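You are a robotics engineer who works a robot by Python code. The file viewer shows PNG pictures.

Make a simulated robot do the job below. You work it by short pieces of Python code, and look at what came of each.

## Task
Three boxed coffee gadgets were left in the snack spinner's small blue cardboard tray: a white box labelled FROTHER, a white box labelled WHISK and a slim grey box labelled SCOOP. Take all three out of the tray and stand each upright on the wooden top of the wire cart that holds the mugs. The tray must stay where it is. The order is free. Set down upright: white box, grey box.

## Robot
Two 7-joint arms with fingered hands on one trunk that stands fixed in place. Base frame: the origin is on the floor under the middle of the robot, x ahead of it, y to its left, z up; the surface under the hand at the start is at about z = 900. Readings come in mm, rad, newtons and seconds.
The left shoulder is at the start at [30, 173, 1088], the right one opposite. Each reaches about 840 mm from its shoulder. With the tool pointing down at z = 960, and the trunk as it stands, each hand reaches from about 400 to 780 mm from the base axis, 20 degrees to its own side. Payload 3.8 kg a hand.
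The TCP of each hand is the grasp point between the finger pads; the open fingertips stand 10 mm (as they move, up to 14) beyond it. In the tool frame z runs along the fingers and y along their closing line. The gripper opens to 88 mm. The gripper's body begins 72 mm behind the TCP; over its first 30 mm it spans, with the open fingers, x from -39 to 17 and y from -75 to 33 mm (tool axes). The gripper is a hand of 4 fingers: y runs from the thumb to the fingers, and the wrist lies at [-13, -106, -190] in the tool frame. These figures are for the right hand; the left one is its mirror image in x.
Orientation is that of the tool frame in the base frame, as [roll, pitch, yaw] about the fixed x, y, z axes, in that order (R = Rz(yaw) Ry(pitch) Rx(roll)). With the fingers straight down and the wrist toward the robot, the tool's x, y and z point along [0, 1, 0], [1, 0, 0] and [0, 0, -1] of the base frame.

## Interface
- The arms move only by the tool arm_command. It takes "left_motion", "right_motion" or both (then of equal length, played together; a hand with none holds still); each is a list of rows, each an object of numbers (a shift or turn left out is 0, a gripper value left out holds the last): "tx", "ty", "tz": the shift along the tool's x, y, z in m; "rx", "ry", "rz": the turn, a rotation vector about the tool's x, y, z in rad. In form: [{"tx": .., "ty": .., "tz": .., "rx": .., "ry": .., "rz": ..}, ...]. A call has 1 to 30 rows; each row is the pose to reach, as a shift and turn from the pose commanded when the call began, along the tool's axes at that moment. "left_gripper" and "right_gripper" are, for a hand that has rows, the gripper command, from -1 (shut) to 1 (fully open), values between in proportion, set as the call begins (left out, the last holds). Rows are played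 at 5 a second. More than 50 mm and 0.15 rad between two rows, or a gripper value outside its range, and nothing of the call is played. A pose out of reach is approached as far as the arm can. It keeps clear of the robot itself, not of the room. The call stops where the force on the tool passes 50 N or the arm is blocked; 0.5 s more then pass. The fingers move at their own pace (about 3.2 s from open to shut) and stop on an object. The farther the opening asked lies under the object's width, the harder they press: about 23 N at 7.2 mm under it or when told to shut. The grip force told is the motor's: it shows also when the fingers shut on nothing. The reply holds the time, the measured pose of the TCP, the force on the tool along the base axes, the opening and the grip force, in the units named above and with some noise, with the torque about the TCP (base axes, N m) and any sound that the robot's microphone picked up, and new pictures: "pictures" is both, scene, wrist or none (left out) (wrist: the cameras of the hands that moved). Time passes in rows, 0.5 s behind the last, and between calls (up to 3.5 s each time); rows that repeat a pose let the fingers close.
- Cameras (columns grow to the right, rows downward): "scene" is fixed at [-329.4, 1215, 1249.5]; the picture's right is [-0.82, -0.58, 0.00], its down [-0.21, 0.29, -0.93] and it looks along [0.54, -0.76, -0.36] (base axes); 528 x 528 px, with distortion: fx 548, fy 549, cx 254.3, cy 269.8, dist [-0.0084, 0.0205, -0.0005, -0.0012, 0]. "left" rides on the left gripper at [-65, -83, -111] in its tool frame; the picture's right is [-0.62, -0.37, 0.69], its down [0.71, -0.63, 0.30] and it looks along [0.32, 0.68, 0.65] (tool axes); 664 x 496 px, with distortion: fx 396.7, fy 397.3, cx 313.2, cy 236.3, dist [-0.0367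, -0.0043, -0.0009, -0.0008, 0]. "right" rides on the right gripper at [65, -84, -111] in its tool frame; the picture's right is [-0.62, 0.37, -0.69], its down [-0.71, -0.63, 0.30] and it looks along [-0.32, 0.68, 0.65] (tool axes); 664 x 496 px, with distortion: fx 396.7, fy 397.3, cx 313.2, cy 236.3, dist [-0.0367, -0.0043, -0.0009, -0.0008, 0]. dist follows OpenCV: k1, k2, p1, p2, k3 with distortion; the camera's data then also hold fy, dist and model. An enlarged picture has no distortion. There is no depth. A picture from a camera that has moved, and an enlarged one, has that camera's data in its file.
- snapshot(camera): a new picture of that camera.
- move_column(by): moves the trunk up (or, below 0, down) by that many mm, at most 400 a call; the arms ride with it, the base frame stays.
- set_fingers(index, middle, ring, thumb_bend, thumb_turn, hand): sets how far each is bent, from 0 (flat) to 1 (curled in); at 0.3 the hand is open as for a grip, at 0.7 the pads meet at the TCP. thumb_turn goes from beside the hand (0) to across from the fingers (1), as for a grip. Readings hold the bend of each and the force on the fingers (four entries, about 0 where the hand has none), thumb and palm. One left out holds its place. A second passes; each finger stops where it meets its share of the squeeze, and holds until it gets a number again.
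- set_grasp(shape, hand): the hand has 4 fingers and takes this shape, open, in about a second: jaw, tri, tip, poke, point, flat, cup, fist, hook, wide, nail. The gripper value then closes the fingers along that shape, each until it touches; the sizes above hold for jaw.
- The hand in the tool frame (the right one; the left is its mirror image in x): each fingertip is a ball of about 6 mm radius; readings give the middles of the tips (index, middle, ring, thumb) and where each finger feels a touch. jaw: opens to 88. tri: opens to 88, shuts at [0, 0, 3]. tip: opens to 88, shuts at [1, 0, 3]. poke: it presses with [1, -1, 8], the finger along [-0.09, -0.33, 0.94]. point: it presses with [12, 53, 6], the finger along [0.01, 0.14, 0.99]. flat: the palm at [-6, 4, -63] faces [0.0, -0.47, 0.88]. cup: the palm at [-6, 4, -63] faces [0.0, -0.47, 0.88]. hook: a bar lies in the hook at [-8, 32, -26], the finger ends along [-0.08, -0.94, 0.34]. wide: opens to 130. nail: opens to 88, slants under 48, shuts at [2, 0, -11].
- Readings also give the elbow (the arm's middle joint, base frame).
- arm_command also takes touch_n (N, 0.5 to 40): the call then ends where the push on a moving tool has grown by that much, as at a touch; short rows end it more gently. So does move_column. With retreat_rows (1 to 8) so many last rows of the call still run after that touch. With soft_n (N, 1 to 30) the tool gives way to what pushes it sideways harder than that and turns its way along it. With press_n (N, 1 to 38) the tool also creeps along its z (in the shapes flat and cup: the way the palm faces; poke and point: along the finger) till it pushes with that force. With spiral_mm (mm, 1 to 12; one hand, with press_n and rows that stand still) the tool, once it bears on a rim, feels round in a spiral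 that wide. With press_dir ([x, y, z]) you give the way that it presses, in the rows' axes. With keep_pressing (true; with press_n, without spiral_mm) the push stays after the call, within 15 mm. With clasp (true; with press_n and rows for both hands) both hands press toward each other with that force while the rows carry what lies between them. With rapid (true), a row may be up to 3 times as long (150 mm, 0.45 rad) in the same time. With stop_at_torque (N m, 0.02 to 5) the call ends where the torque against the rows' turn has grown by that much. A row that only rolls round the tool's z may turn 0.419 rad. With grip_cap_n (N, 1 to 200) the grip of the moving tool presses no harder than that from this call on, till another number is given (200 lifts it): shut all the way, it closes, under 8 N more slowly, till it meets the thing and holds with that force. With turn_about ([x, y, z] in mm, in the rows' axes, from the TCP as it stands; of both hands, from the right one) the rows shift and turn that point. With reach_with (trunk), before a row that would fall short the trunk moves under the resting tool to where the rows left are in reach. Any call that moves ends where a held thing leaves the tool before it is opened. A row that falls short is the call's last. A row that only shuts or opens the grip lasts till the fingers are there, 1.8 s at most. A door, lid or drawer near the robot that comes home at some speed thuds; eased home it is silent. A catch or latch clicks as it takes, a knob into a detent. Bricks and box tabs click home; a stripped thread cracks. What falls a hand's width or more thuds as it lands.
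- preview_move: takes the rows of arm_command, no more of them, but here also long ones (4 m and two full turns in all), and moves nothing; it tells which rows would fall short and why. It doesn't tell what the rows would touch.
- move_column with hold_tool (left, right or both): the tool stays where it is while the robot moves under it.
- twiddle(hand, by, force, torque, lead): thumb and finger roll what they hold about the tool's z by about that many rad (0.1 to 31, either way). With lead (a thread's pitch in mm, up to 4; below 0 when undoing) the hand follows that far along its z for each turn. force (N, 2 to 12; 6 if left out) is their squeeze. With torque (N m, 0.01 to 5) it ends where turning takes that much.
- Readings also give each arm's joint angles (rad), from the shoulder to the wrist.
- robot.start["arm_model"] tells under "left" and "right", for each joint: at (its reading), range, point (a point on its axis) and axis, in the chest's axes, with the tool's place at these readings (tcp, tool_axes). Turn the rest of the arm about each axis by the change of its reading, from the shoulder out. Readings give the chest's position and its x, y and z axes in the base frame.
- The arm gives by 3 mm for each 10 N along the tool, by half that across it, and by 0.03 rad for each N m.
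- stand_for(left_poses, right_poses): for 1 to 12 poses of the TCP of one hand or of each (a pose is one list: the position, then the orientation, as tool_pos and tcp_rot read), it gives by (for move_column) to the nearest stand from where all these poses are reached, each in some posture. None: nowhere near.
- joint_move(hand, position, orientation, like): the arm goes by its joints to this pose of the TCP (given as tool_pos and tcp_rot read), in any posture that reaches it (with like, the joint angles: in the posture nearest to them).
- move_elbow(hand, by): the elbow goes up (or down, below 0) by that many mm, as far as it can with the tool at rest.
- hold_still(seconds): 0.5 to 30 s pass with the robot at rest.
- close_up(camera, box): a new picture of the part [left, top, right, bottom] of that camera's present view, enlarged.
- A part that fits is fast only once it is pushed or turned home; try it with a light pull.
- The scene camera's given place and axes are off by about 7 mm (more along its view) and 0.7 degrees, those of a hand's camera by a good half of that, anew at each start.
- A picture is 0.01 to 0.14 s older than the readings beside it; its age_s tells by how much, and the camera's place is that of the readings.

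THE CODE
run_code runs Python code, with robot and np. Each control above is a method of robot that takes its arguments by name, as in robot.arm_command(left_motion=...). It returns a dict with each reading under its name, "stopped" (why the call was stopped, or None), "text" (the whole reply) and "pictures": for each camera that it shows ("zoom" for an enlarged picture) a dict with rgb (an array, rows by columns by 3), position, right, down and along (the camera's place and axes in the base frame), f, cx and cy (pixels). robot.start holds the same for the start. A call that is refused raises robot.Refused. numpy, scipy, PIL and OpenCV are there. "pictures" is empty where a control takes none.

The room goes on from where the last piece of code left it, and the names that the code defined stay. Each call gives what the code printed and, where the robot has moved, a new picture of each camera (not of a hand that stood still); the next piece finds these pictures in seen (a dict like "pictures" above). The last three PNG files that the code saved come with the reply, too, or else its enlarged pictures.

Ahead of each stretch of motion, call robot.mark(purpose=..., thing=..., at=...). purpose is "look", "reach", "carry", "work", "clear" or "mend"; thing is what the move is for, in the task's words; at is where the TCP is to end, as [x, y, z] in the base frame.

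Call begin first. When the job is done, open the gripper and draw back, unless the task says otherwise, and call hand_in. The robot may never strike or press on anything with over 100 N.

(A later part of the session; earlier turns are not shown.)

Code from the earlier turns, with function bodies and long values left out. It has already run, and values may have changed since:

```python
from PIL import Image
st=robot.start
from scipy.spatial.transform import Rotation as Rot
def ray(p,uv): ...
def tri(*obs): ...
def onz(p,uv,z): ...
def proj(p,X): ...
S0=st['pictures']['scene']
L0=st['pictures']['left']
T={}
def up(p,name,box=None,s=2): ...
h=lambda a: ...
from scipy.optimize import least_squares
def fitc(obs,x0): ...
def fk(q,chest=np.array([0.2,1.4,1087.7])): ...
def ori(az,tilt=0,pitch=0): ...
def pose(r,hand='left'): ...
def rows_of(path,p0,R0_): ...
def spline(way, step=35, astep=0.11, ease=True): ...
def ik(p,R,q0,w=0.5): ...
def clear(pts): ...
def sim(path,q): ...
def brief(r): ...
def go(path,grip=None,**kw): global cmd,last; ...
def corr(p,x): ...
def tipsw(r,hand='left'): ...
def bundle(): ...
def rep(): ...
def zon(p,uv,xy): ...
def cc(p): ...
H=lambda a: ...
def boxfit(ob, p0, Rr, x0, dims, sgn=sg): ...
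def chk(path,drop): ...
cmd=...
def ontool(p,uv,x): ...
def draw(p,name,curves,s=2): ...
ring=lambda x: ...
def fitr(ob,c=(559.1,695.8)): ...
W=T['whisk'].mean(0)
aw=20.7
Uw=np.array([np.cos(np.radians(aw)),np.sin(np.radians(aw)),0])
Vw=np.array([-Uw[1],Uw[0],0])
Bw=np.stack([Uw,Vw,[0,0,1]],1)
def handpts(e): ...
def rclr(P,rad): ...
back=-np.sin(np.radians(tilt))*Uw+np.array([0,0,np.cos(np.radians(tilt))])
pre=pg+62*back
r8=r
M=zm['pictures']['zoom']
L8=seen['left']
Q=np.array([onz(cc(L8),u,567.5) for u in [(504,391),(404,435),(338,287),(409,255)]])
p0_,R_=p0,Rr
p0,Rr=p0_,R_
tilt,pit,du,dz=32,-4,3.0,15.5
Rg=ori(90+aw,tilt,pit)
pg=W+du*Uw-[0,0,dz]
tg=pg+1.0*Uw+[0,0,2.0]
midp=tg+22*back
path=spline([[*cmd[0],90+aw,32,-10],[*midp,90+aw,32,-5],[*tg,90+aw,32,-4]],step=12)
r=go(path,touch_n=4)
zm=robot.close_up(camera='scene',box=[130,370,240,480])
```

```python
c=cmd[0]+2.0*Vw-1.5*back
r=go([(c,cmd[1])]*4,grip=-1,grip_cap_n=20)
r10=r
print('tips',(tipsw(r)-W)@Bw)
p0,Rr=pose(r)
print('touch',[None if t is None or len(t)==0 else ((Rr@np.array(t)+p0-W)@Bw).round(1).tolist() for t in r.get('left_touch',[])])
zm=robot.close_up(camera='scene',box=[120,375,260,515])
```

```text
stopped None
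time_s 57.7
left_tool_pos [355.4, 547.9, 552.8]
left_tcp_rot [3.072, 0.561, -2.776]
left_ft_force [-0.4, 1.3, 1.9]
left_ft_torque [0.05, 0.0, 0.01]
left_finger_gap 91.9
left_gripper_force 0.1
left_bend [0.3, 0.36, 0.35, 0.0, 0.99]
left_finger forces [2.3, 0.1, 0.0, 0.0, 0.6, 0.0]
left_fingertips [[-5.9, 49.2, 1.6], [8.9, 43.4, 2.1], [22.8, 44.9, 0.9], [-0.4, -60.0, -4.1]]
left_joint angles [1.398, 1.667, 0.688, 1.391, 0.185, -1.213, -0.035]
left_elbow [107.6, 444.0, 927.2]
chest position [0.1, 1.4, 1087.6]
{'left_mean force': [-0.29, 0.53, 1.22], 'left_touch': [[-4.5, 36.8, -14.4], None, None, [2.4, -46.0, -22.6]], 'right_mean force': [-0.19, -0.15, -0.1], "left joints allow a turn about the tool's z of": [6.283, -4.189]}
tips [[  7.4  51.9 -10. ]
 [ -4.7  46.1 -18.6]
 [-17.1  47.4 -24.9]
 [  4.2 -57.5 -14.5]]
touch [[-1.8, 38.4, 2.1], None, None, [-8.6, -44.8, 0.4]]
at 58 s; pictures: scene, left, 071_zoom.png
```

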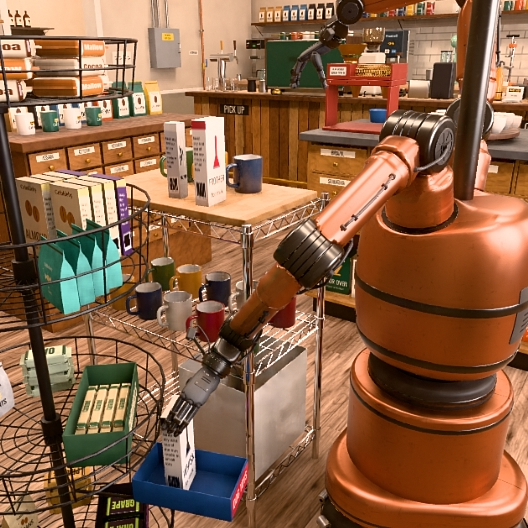

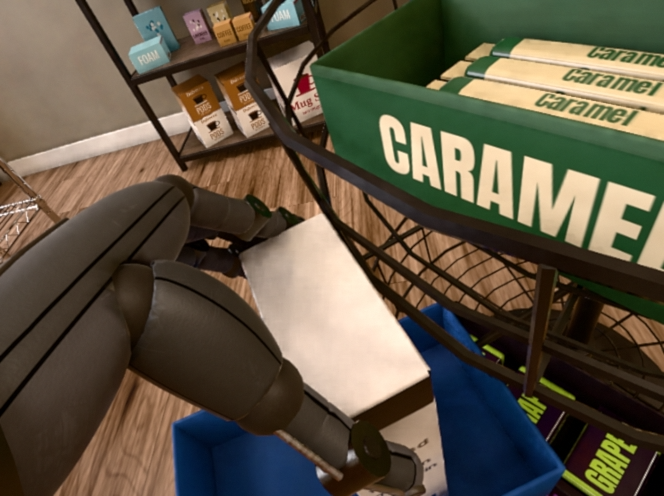

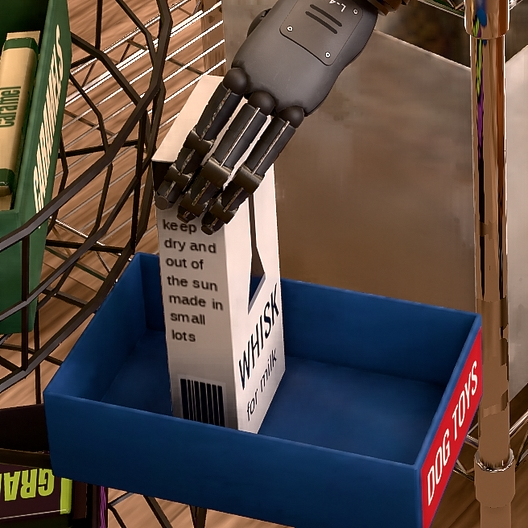

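```python
def tt(r):
    p0,Rr=pose(r)
    print('tips',((tipsw(r)-W)@Bw).round(1).tolist())
    print('touch',[None if t is None or len(t)==0 else ((Rr@np.array(t)+p0-W)@Bw).round(1).tolist() for t in r.get('left_touch',[])])
r=robot.hold_still(seconds=0.5);brief(r);tt(r);last=r
zm=robot.close_up(camera='scene',box=[120,375,260,515])
zn=robot.close_up(camera='left',box=[150,170,584,496])
```

```text
stopped None
time_s 58.2
left_tool_pos [354.7, 547.2, 551.7]
left_tcp_rot [3.072, 0.561, -2.778]
left_ft_force [-1.8, -0.1, 2.3]
left_ft_torque [-0.01, -0.01, 0.0]
left_finger_gap 88.2
left_gripper_force 19.8
left_bend [0.32, 0.39, 0.4, 0.11, 0.98]
left_finger forces [3.9, 2.3, 1.0, 0.0, 6.8, 0.0]
left_fingertips [[-5.5, 47.3, 3.5], [8.0, 39.1, 2.3], [22.6, 39.6, 0.3], [-0.4, -56.2, -1.7]]
left_joint angles [1.398, 1.667, 0.688, 1.393, 0.185, -1.215, -0.035]
left_elbow [107.6, 444.0, 927.2]
chest position [-0.0, 1.3, 1087.6]
{'left_mean force': [-1.04, 0.74, 1.66], 'left_touch': [[-5.4, 36.3, -14.1], [9.3, 35.5, 3.2], [23.0, 35.2, 0.1], [0.8, -46.0, -21.8]], 'right_mean force': [0.22, -0.11, 0.42]}
tips [[7.3, 49.7, -13.0], [-4.4, 41.4, -19.7], [-17.9, 41.7, -25.7], [4.3, -53.9, -17.4]]
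touch [[-1.7, 37.5, 1.2], [-4.9, 37.9, -21.3], [-18.2, 37.3, -26.0], [-7.8, -45.2, -0.5]]
at 58 s; pictures: scene, left, 074_zoom.png, 075_zoom.png
```

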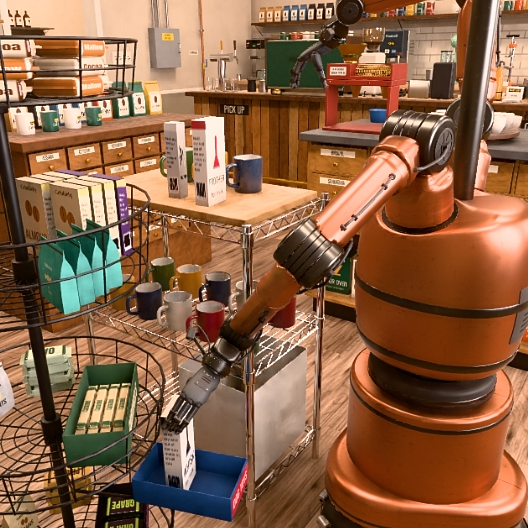

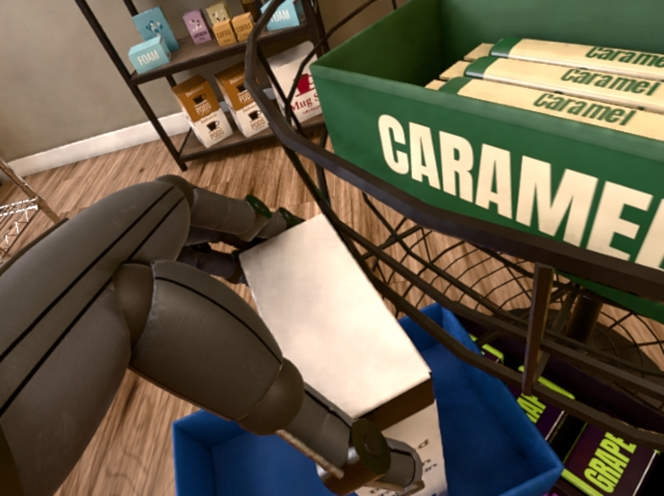

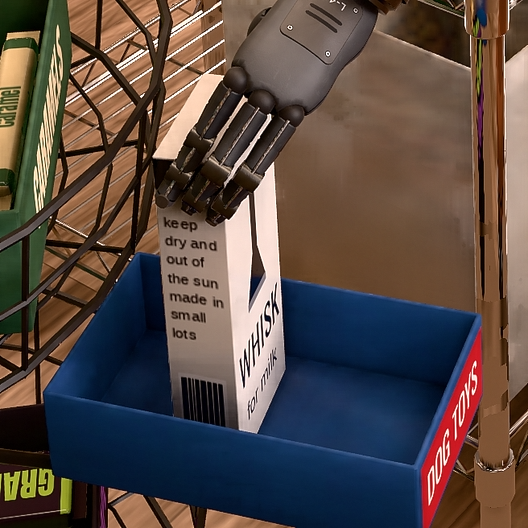

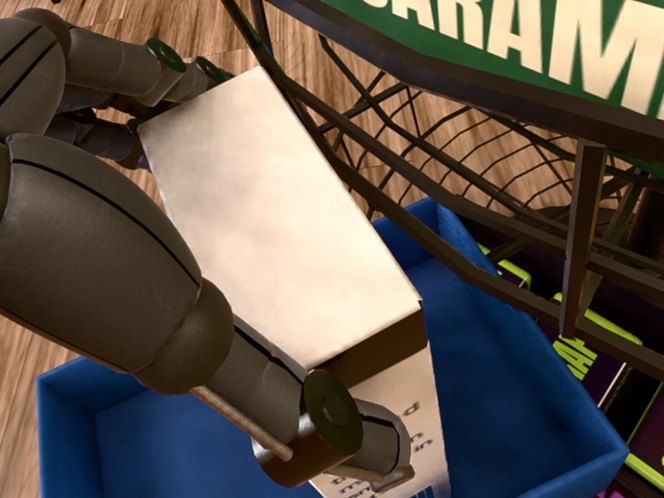

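```python
robot.mark(purpose='carry',thing='white box labelled WHISK',at=[440,185,1088])
c=cmd[0]
path=[(c+np.array([0,0,z])-u*Uw,cmd[1]) for z,u in [(2,0),(5,0.5),(8,2),(10,5),(11,9),(12,13)]]
r=go(path);tt(r);r11=r
zm=robot.close_up(camera='scene',box=[120,375,260,515])
zn=robot.close_up(camera='left',box=[150,170,584,496])
```

```text
stopped None
time_s 59.8
left_tool_pos [342.9, 542.8, 565.2]
left_tcp_rot [3.072, 0.561, -2.778]
left_ft_force [0.4, 0.3, -1.9]
left_ft_torque [0.03, -0.04, 0.03]
left_finger_gap 73.6
left_gripper_force 19.9
left_bend [0.33, 0.38, 0.38, 0.38, 0.98]
left_finger forces [14.4, 10.4, 5.6, 0.0, 31.5, 0.1]
left_fingertips [[-5.5, 47.3, 3.5], [8.7, 42.3, 3.4], [22.8, 41.7, 0.6], [-0.1, -47.1, 1.5]]
left_joint angles [1.435, 1.625, 0.677, 1.494, 0.18, -1.258, -0.017]
left_elbow [96.3, 453.1, 937.6]
chest position [0.2, 1.5, 1087.6]
{'left_touch': [[-6.0, 39.7, -11.5], [8.3, 38.2, 2.9], [23.7, 38.8, 0.1], [-0.4, -41.1, -20.8]], "left joints allow a turn about the tool's z of": [6.283, -4.363]}
tips [[-5.3, 49.8, 0.5], [-17.2, 44.7, -7.3], [-30.6, 43.9, -12.4], [-7.2, -44.6, -6.2]]
touch [[-12.5, 41.1, 13.0], [-16.9, 40.6, -6.9], [-31.5, 41.0, -12.7], [-19.0, -40.1, 13.1]]
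at 60 s; pictures: scene, left, 078_zoom.png, 079_zoom.png
```

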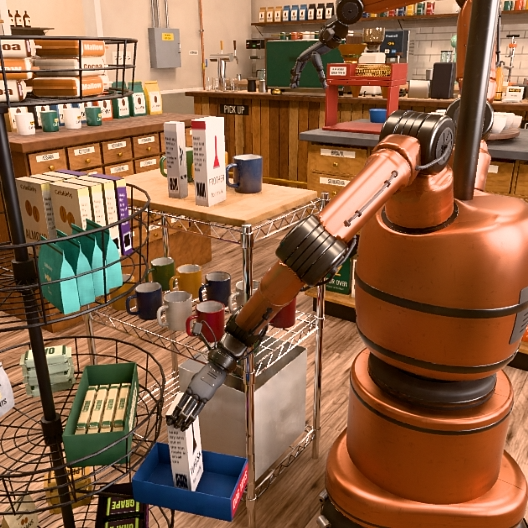

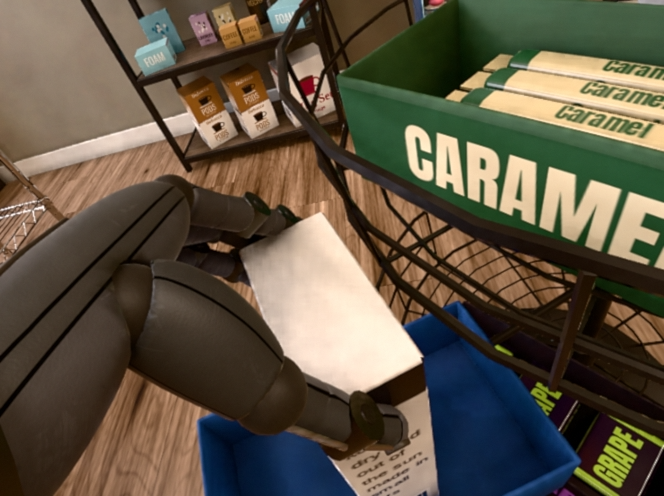

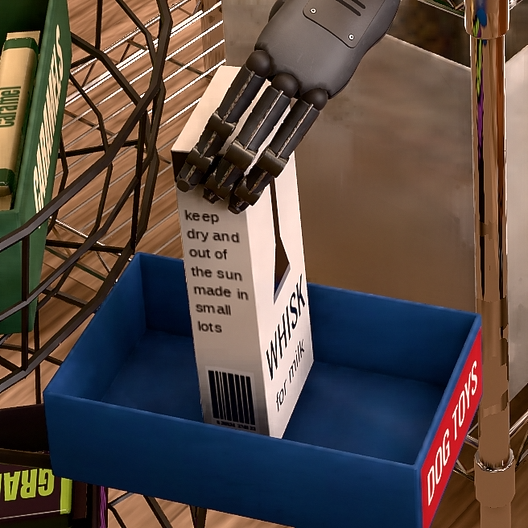

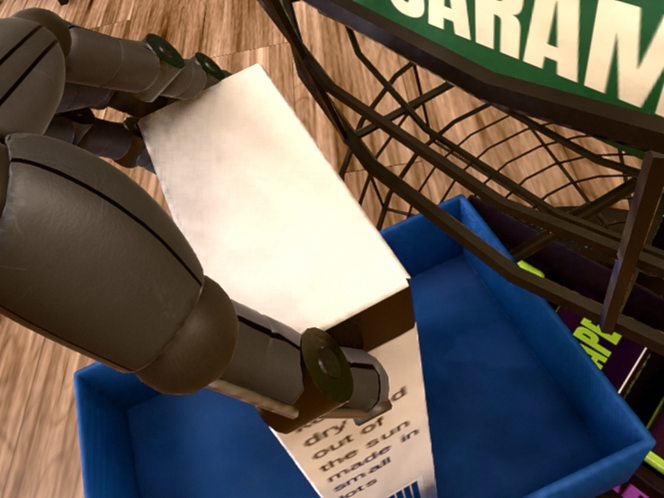

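```python
M=zm['pictures']['zoom'];N=zn['pictures']['zoom'];p0,Rr=pose(r11)
bx=boxfit([(M,3,0,(172,150)),(M,0,0,(223,66)),(M,1,1,(314,361)),(N,0,0,(410,279)),(N,3,0,(257,64)),(N,2,0,(138,121))],p0,ori(90+aw),[3,0,-15,0,0,0,204],(39.8,81))
c=cmd[0]
path=spline([[*c,90+aw,32,-4],[*(c-16*Uw+2*Vw+[0,0,16]),90+aw,32,-4],[*(c-34*Uw+3*Vw+[0,0,60]),90+aw,32,-4],[*(c-52*Uw+[0,0,130]),90+aw,32,-4]],step=20)
r=go(path);r12=r
zm=robot.close_up(camera='scene',box=[135,335,275,475])
zn=robot.close_up(camera='left',box=[150,170,584,496])
```

```text
top [  2.6  -1.5 -14. ] rot deg [ 1.4  1.  -2.7] h 209.960038394336 res [-1.2  3.3 -1.7 -2.4 -0.3  0.   0.   1.3  0.9 -1.  -2.1  0. ]
stopped None
time_s 62.3
left_tool_pos [294.7, 525.3, 693.6]
left_tcp_rot [3.072, 0.561, -2.778]
left_ft_force [0.7, 0.8, -2.1]
left_ft_torque [0.01, -0.02, 0.01]
left_finger_gap 73.7
left_gripper_force 20.3
left_bend [0.33, 0.37, 0.38, 0.38, 0.98]
left_finger forces [16.1, 9.5, 4.8, 0.0, 31.0, 0.0]
left_fingertips [[-3.8, 45.7, 2.8], [8.6, 42.4, 3.8], [22.6, 40.9, 1.4], [-0.1, -47.1, 1.5]]
left_joint angles [1.613, 1.3, 0.766, 2.068, 0.274, -1.477, -0.021]
left_elbow [44.1, 493.5, 1037.2]
chest position [-0.9, 0.6, 1086.6]
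{'left_touch': [[-5.0, 40.3, -12.3], [8.6, 39.0, 3.1], [23.2, 38.8, 0.0], [-0.2, -40.1, -21.1]], "left joints allow a turn about the tool's z of": [6.283, -4.014]}
at 62 s; pictures: scene, left, 082_zoom.png, 083_zoom.png
```

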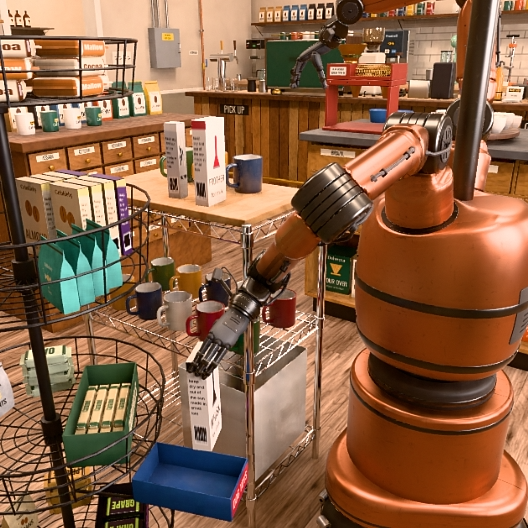

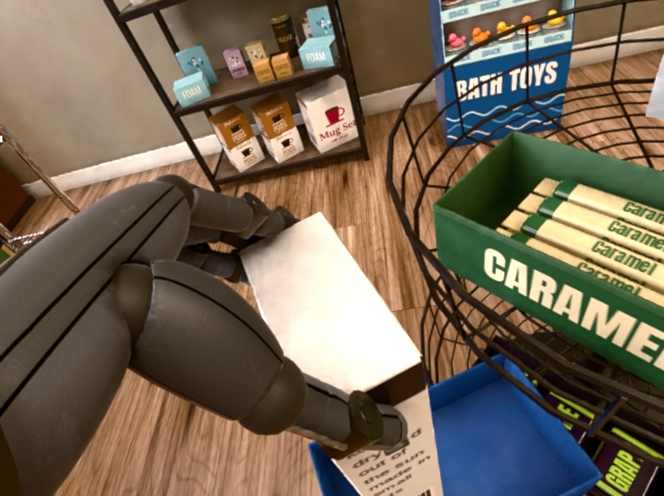

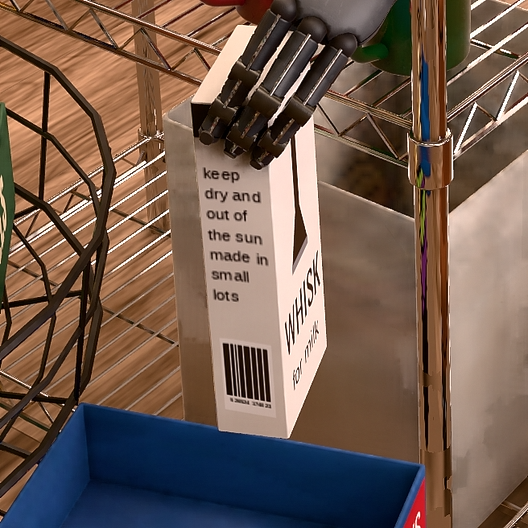

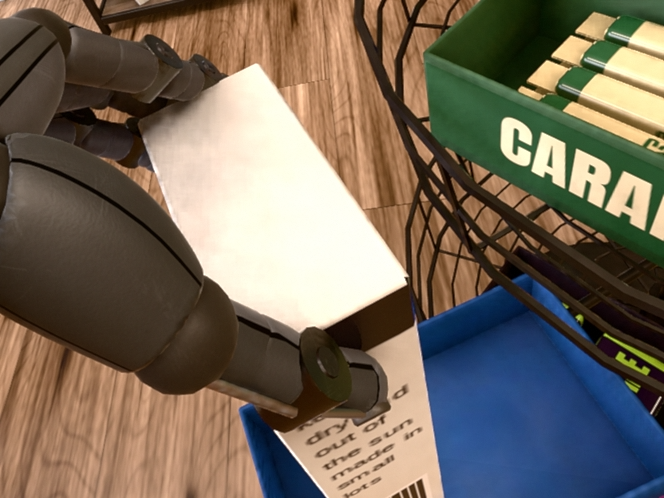

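```python
M=zm['pictures']['zoom'];N=zn['pictures']['zoom'];p0,Rr=pose(r12)
Rb0=ori(90+aw)
bx=boxfit([(M,3,0,(191,103)),(M,0,0,(238,25)),(M,3,1,(219,430)),(M,2,1,(288,438)),(M,1,1,(327,348)),(N,0,0,(408,278)),(N,3,0,(257,63)),(N,2,0,(138,121))],p0,Rb0,[3,0,-15,0,0,0,204],(39.8,81))
axis=Rb0@Rot.from_rotvec(bx[3:6]).as_matrix()[:,2];at=Rr.T@axis
sol=least_squares(lambda x:(ori(90,*x)@at)[:2],[32,-4]).x;print('tilt,pitch',sol)
path=spline([[*cmd[0],90+aw,32,-4],[305,515,850,110,31.5,-4.3],[318,492,1040,106,31,-4.7],[362,385,1135,100,*sol],[412,255,1140,94,*sol],[436,183,1110,92,*sol]],step=34,astep=0.12)
print(len(path));q=sim(path,last['left_joint angles']);chk(path,192)
print([int(np.linalg.norm(p[:2]+(ori(105)@[-20,40,0])[:2]-[562,697])-237) for p,R in path])
pv=robot.preview_move(left_motion=rows_of(path+[(path[-1][0]-[0,0,25],path[-1][1])],*cmd));print(pv['text'])
```

```text
top [  1.2  -1.9 -14.5] rot deg [ 1.2  0.8 -2.7] h 205.58629142258314 res [-1.8  2.3 -0.5 -0.6 -1.7  1.5  0.3  2.6  0.6 -4.2  0.8  1.6  0.2 -1.
 -2.5 -0.5]
tilt,pitch [32.9 -5.4]
24
0 [296.6 524.3 706.1] [1.61, 1.28, 0.78, 2.09, 0.3, -1.49, -0.03] el [  41.7  496.  1044.7] clr (121, 169) 0.0
3 [301.6 519.3 793.6] [1.65, 1.07, 0.95, 2.28, 0.5, -1.53, -0.07] el [  34.6  498.  1114.1] clr (116, 168) 0.0
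6 [307.3 511.7 892. ] [1.74, 0.83, 1.22, 2.4, 0.78, -1.5, -0.14] el [  21.9  479.8 1198. ] clr (153, 169) 0.0
9 [313.1 501.4 993.2] [1.95, 0.63, 1.64, 2.41, 1.1, -1.42, -0.32] el [  -7.   440.7 1269.9] clr (217, 173) 0.0
12 [ 326.7  472.5 1076. ] [2.06, 0.59, 2.01, 2.35, 1.33, -1.49, -0.5] el [ -20.3  422.1 1291.7] clr (276, 187) 0.0
15 [ 359.3  391.8 1134. ] [1.92, 0.44, 2.17, 2.3, 1.55, -1.58, -0.47] el [  16.4  393.5 1327.1] clr (315, 233) 0.0
18 [ 394.4  302.5 1139.3] [1.75, 0.13, 2.08, 2.25, 1.75, -1.42, -0.37] el [  55.9  312.9 1380.3] clr (318, 292) 0.0
21 [ 426.5  212.7 1127.3] [1.81, -0.25, 2.17, 2.15, 1.99, -1.19, -0.34] el [  82.   195.3 1407.5] clr (305, 361) 0.0
23 [ 436.  183. 1110.] [1.85, -0.37, 2.22, 2.12, 2.06, -1.12, -0.31] el [  95.   157.6 1405.3] clr (288, 385) 0.0
z,cam-spinner,finger-spinner,boxbottom-cart [(706, 110, 63, 234), (728, 110, 62, 233), (761, 110, 61, 230), (793, 111, 60, 228), (825, 111, 59, 225), (858, 112, 58, 222), (892, 113, 57, 219), (926, 115, 56, 216), (960, 117, 55, 213), (993, 120, 54, 208), (1022, 124, 54, 203), (1049, 129, 53, 195), (1075, 140, 55, 178), (1101, 158, 60, 153), (1122, 179, 69, 128), (1134, 201, 81, 104), (1136, 223, 95, 81), (1138, 248, 113, 58), (1139, 275, 134, 45), (1139, 302, 157, 45), (1138, 329, 181, 44), (1127, 355, 205, 33), (1115, 373, 222, 21), (1110, 382, 230, 16)]
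[50, 49, 48, 47, 47, 46, 46, 46, 46, 46, 47, 48, 52, 60, 73, 88, 104, 124, 147, 172, 196, 221, 238, 247]
every row is in reach
left fingertips at the last pose, as now bent (base frame): [[436.0, 228.0, 1088.0], [426.0, 224.0, 1080.0], [413.0, 222.0, 1074.0], [440.0, 136.0, 1080.0]]
at 62 s; pictures: scene
```

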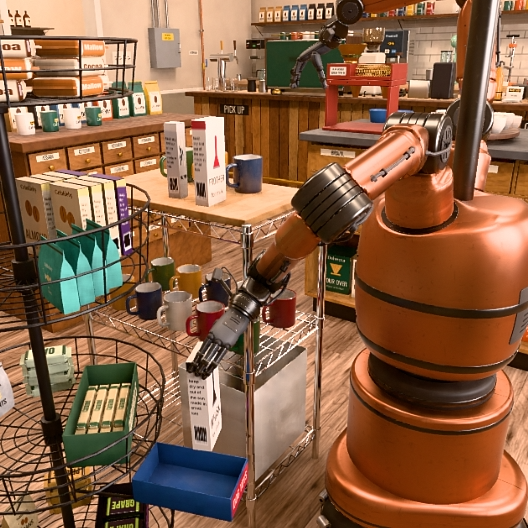

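```python
r=go(path);r13=r
zi=robot.close_up(camera='scene',box=[150,95,280,225]);I=zi['pictures']['zoom']
zn=robot.close_up(camera='left',box=[150,170,584,496]);N=zn['pictures']['zoom']
```

```text
stopped None
time_s 67.6
left_tool_pos [434.7, 182.3, 1109.2]
left_tcp_rot [3.042, 0.573, -3.11]
left_ft_force [-0.2, 1.0, -1.8]
left_ft_torque [-0.03, 0.03, -0.01]
left_finger_gap 74.5
left_gripper_force 20.0
left_bend [0.34, 0.37, 0.37, 0.38, 0.97]
left_finger forces [16.2, 8.6, 3.6, 0.1, 29.5, 0.0]
left_fingertips [[-3.8, 45.7, 2.8], [8.6, 42.4, 3.8], [23.5, 42.6, 1.3], [-1.1, -47.1, 1.4]]
left_joint angles [1.71, -0.461, 2.032, 2.129, 2.136, -1.031, -0.368]
left_elbow [84.5, 128.2, 1403.2]
chest position [-1.0, 0.4, 1087.0]
{'left_touch': [[-4.7, 39.9, -11.8], [8.9, 39.1, 3.9], [23.1, 38.7, 0.5], [-1.4, -40.2, -20.4]], "left joints allow a turn about the tool's z of": [2.443, -1.396]}
at 68 s; pictures: scene, left, 088_zoom.png, 089_zoom.png
```

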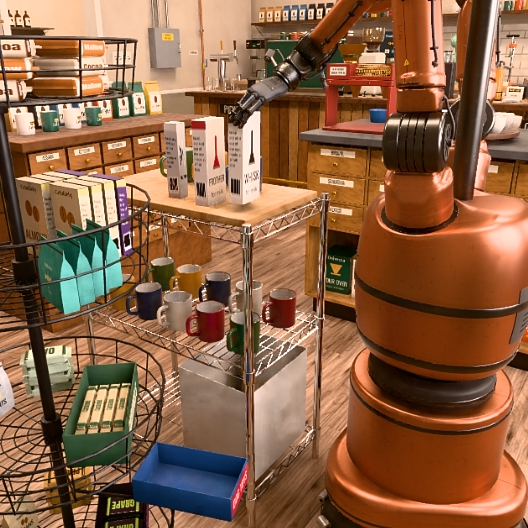

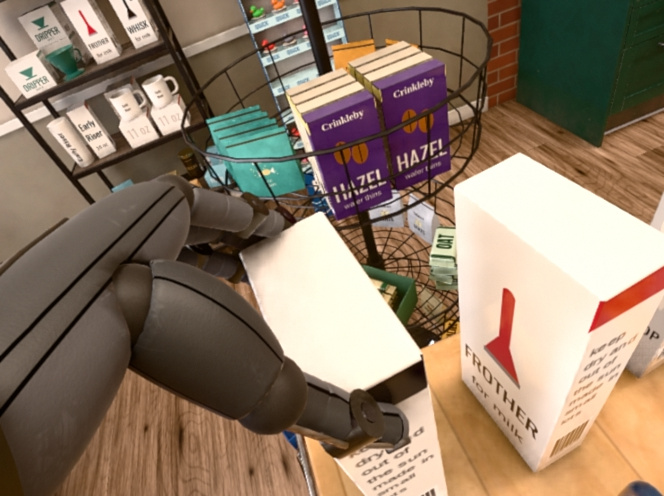

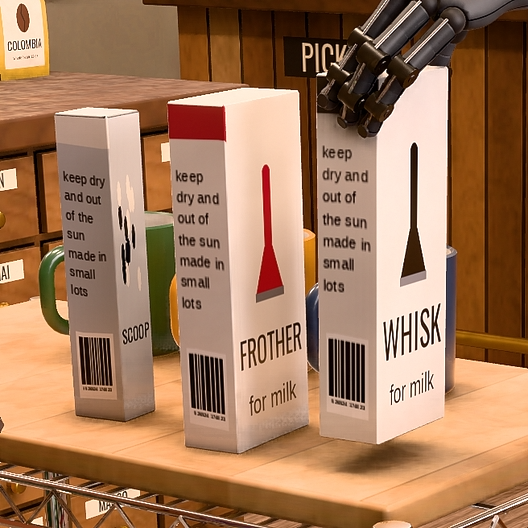

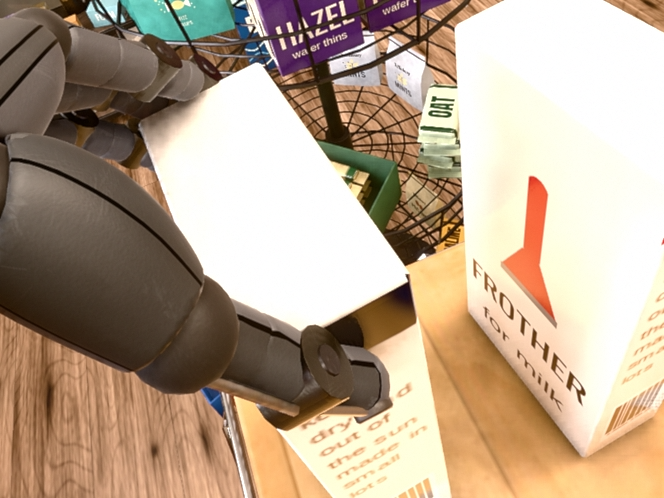

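```python
p0,Rr=pose(r13);Rb0=ori(92)
bx=boxfit([(I,3,0,(317,75)),(I,1,0,(448,67)),(I,3,1,(320,434)),(I,2,1,(377,444)),(I,1,1,(444,417)),(N,0,0,(409,276)),(N,3,0,(258,63)),(N,2,0,(138,121))],p0,Rb0,[3,0,-15,0,0,0,204],(39.8,81))
axis=Rb0@Rot.from_rotvec(bx[3:6]).as_matrix()[:,2]
print(np.degrees(axis[:2]))
if np.degrees(np.linalg.norm(axis[:2]))<3:
    fix=np.cross(axis,[0,0,-1.])*0.7
    c0=cmd[0].copy();Rf=Rot.from_rotvec(fix).as_matrix()@cmd[1]
    path=[(c0-[0,0,d],Rot.from_rotvec(fix*min(1,d/10)).as_matrix()@cmd[1]) for d in [5,10,13,15,17,19,21,23,25,27]]
    r=go(path,touch_n=3.0)
    zi=robot.close_up(camera='scene',box=[150,95,280,225])
```

```text
top [  0.7  -1.5 -12.6] rot deg [-0.4 -1.  -3.6] h 202.80473710363597 res [-1.   1.5  2.8  1.1 -1.6  1.3 -0.   0.9  1.5 -2.2  1.   0.1 -0.7 -1.9
 -0.6  0.2]
[1.  0.4]
stopped stopped in row 8 (left hand): the force on the tool changed by as much as was asked; the commanded pose now lies on the row's line, as far along as the tool got
time_s 69.8
left_tool_pos [434.9, 181.1, 1090.6]
left_tcp_rot [3.056, 0.559, -3.102]
left_ft_force [1.3, -0.1, -2.7]
left_ft_torque [-0.01, -0.04, -0.02]
left_finger_gap 74.5
left_gripper_force 20.4
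left_bend [0.34, 0.37, 0.37, 0.38, 0.97]
left_finger forces [16.0, 8.7, 3.7, 0.0, 29.3, 0.1]
left_fingertips [[-5.1, 46.0, 3.2], [8.6, 42.4, 3.8], [23.5, 42.6, 1.3], [-0.5, -47.1, 1.9]]
left_joint angles [1.747, -0.497, 2.046, 2.152, 2.149, -0.974, -0.349]
left_elbow [91.0, 117.4, 1401.4]
chest position [-1.0, 0.3, 1087.0]
{'left_touch': [[-5.3, 39.2, -12.4], [9.0, 38.6, 4.1], [23.1, 37.0, 1.1], [-2.0, -39.9, -21.3]], "left joints allow a turn about the tool's z of": [1.222, -1.222], 'stopped in row 8 (left hand)': "the force on the tool changed by as much as was asked; the commanded pose now lies on the row's line, as far along as the tool got"}
at 70 s; pictures: scene, left, 092_zoom.png
```

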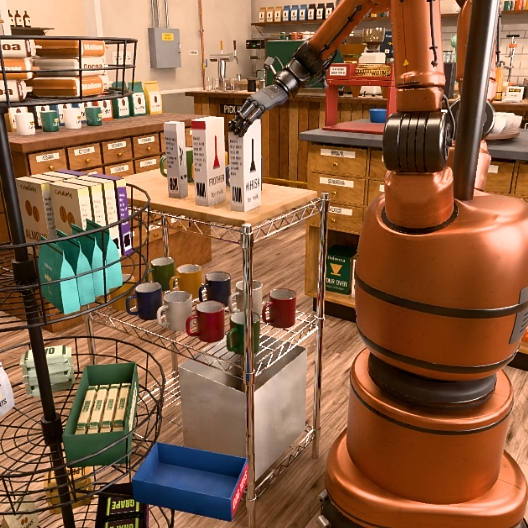

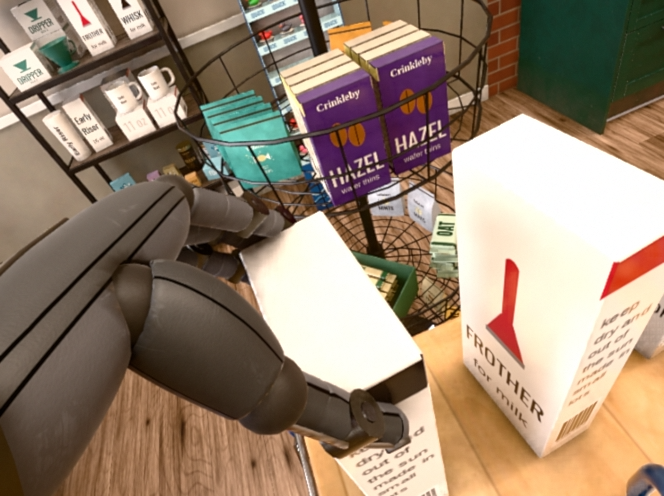

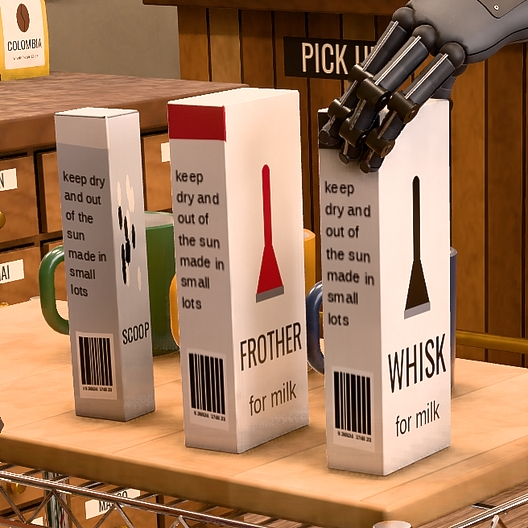

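```python
robot.mark(purpose='clear',thing='white box labelled WHISK',at=[360,300,1200])
c=cmd[0]-[0,0,0.9]
r=go([(c,cmd[1])]*8,grip=0.9)
zi=robot.close_up(camera='scene',box=[150,95,280,225])
```

```text
stopped None
time_s 72.3
left_tool_pos [435.6, 181.1, 1087.9]
left_tcp_rot [3.056, 0.559, -3.102]
left_ft_force [0.4, -0.1, 0.4]
left_ft_torque [0.03, -0.02, -0.01]
left_finger_gap 124.7
left_gripper_force 0.0
left_bend [0.16, 0.18, 0.15, 0.0, 1.0]
left_finger forces [0.1, 0.0, 0.0, 0.0, 0.1, 0.0]
left_fingertips [[-4.4, 67.8, -10.5], [9.1, 67.5, -9.0], [23.2, 67.8, -10.5], [-0.2, -68.3, -10.5]]
left_joint angles [1.749, -0.501, 2.047, 2.155, 2.149, -0.97, -0.346]
left_elbow [90.7, 115.6, 1402.6]
chest position [-1.0, 0.3, 1087.0]
{'left_mean force': [0.22, -0.18, 0.1], 'right_mean force': [-0.15, 0.03, -0.1], "left joints allow a turn about the tool's z of": [1.222, -1.222]}
at 72 s; pictures: scene, left, 095_zoom.png
```

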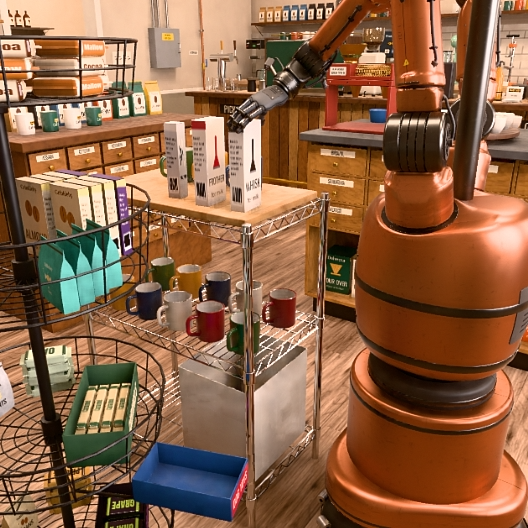

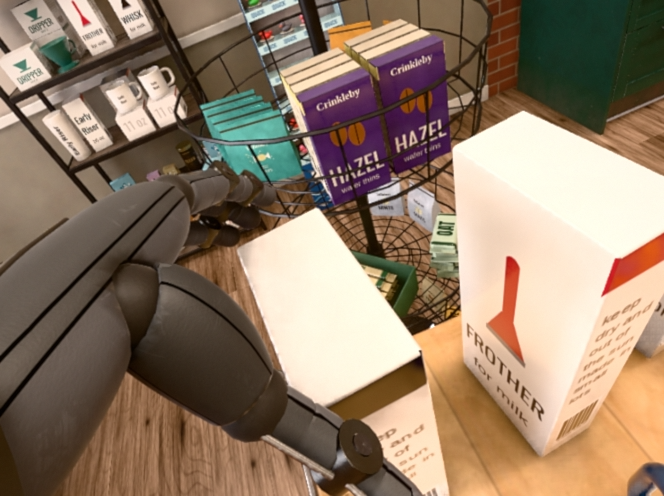

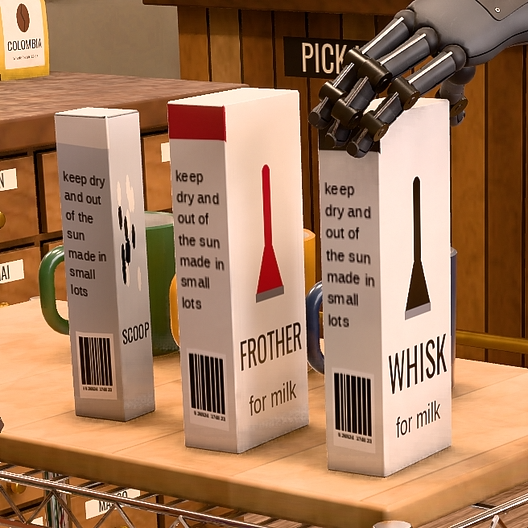

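```python
c=cmd[0]
robot.mark(purpose='clear',thing='white box labelled WHISK',at=[float(x) for x in c+[-45,45,150]])
path=[(c+np.array(d),cmd[1]) for d in [(-2,0,8),(-7,0,26),(-14,0,52),(-23,8,82),(-33,23,114),(-41,38,139),(-45,45,150)]]
pv=robot.preview_move(left_motion=rows_of(path,*cmd));print(pv['text'])
if 'every row is in reach' in pv['text']:
    r=go(path)
SF=robot.snapshot(camera='scene')['pictures']['scene']
a=S0['rgb'].astype(float);b=SF['rgb'].astype(float)
Image.fromarray(np.hstack([a,b,np.clip(np.abs(a-b)*3,0,255)]).astype(np.uint8)).save('cmp.png')
zi=robot.close_up(camera='scene',box=[130,60,330,260]);Image.fromarray(zi['pictures']['zoom']['rgb'].astype(np.uint8)).save('top.png')
```

```text
every row is in reach
left fingertips at the last pose, as now bent (base frame): [[383.0, 292.0, 1254.0], [372.0, 293.0, 1246.0], [359.0, 292.0, 1240.0], [390.0, 158.0, 1242.0]]
stopped None
time_s 74.3
left_tool_pos [390.9, 228.7, 1238.9]
left_tcp_rot [3.056, 0.559, -3.102]
left_ft_force [0.7, 0.2, 1.0]
left_ft_torque [0.0, 0.0, -0.02]
left_finger_gap 124.7
left_gripper_force 0.1
left_bend [0.16, 0.17, 0.15, 0.0, 1.0]
left_finger forces [0.1, 0.0, 0.0, 0.0, 0.0, 0.0]
left_fingertips [[-4.4, 67.8, -10.5], [9.1, 67.5, -9.0], [23.2, 67.8, -10.5], [-0.2, -68.3, -10.5]]
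left_joint angles [1.29, 0.162, 1.991, 1.979, 1.883, -1.759, -0.545]
left_elbow [71.6, 307.0, 1379.5]
chest position [0.8, 1.2, 1087.8]
{"left joints allow a turn about the tool's z of": [2.269, -1.571]}
at 74 s; pictures: scene, left, cmp.png, top.png
```

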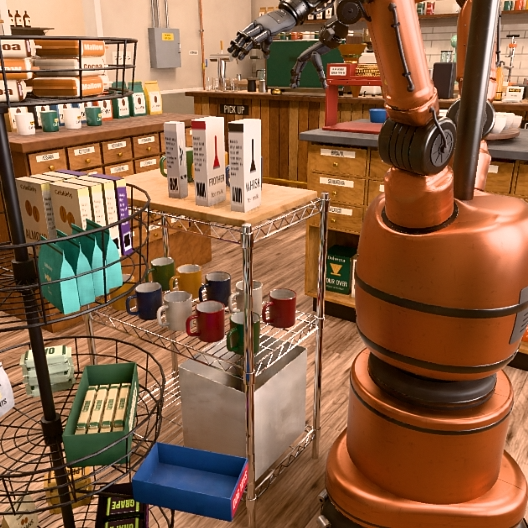

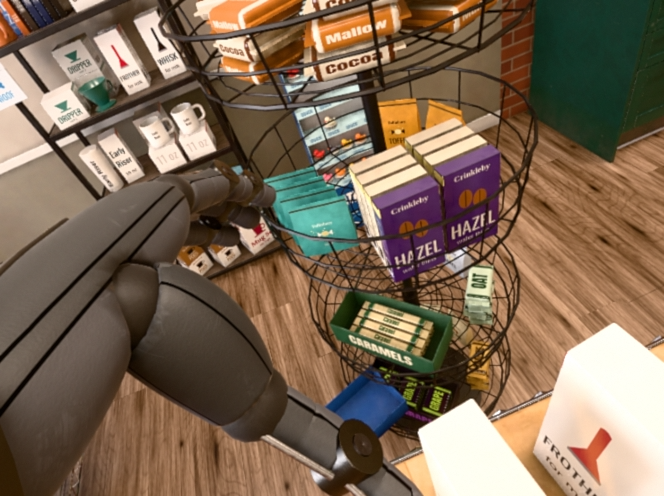

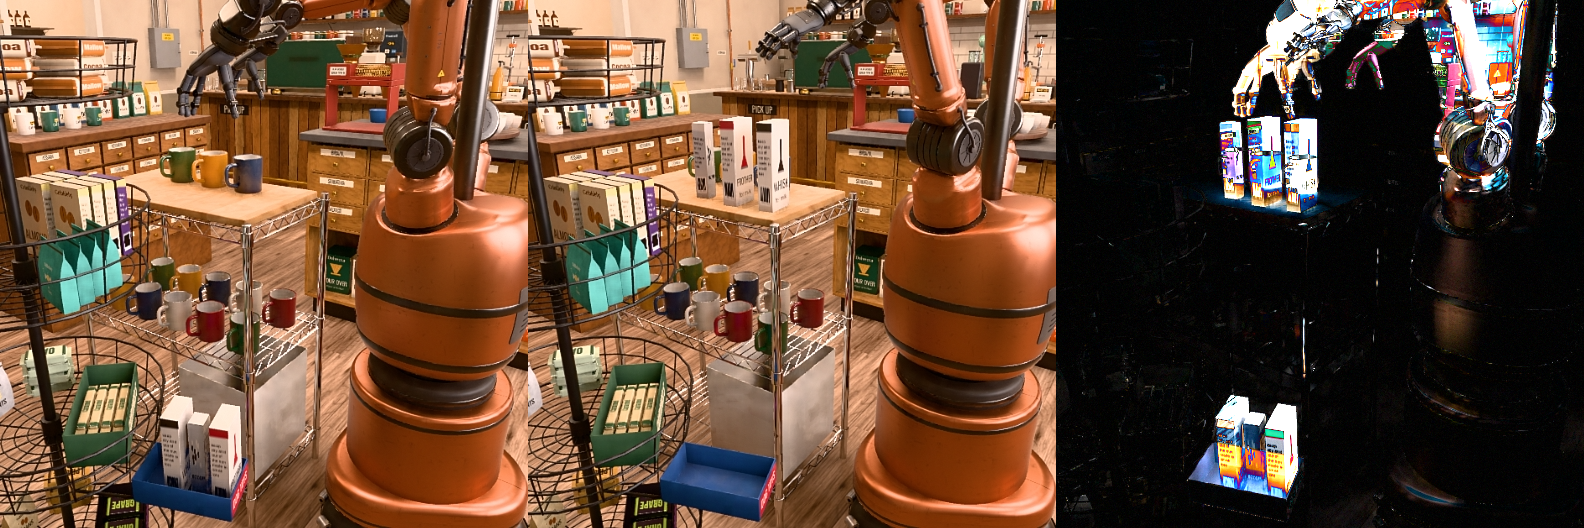

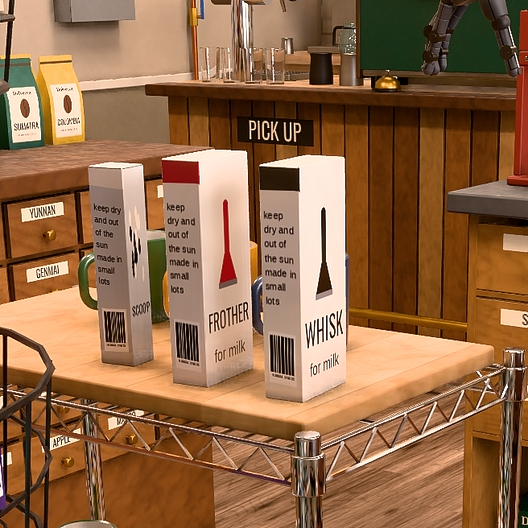

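Request:
hand_in()

```text
Handed in.
```

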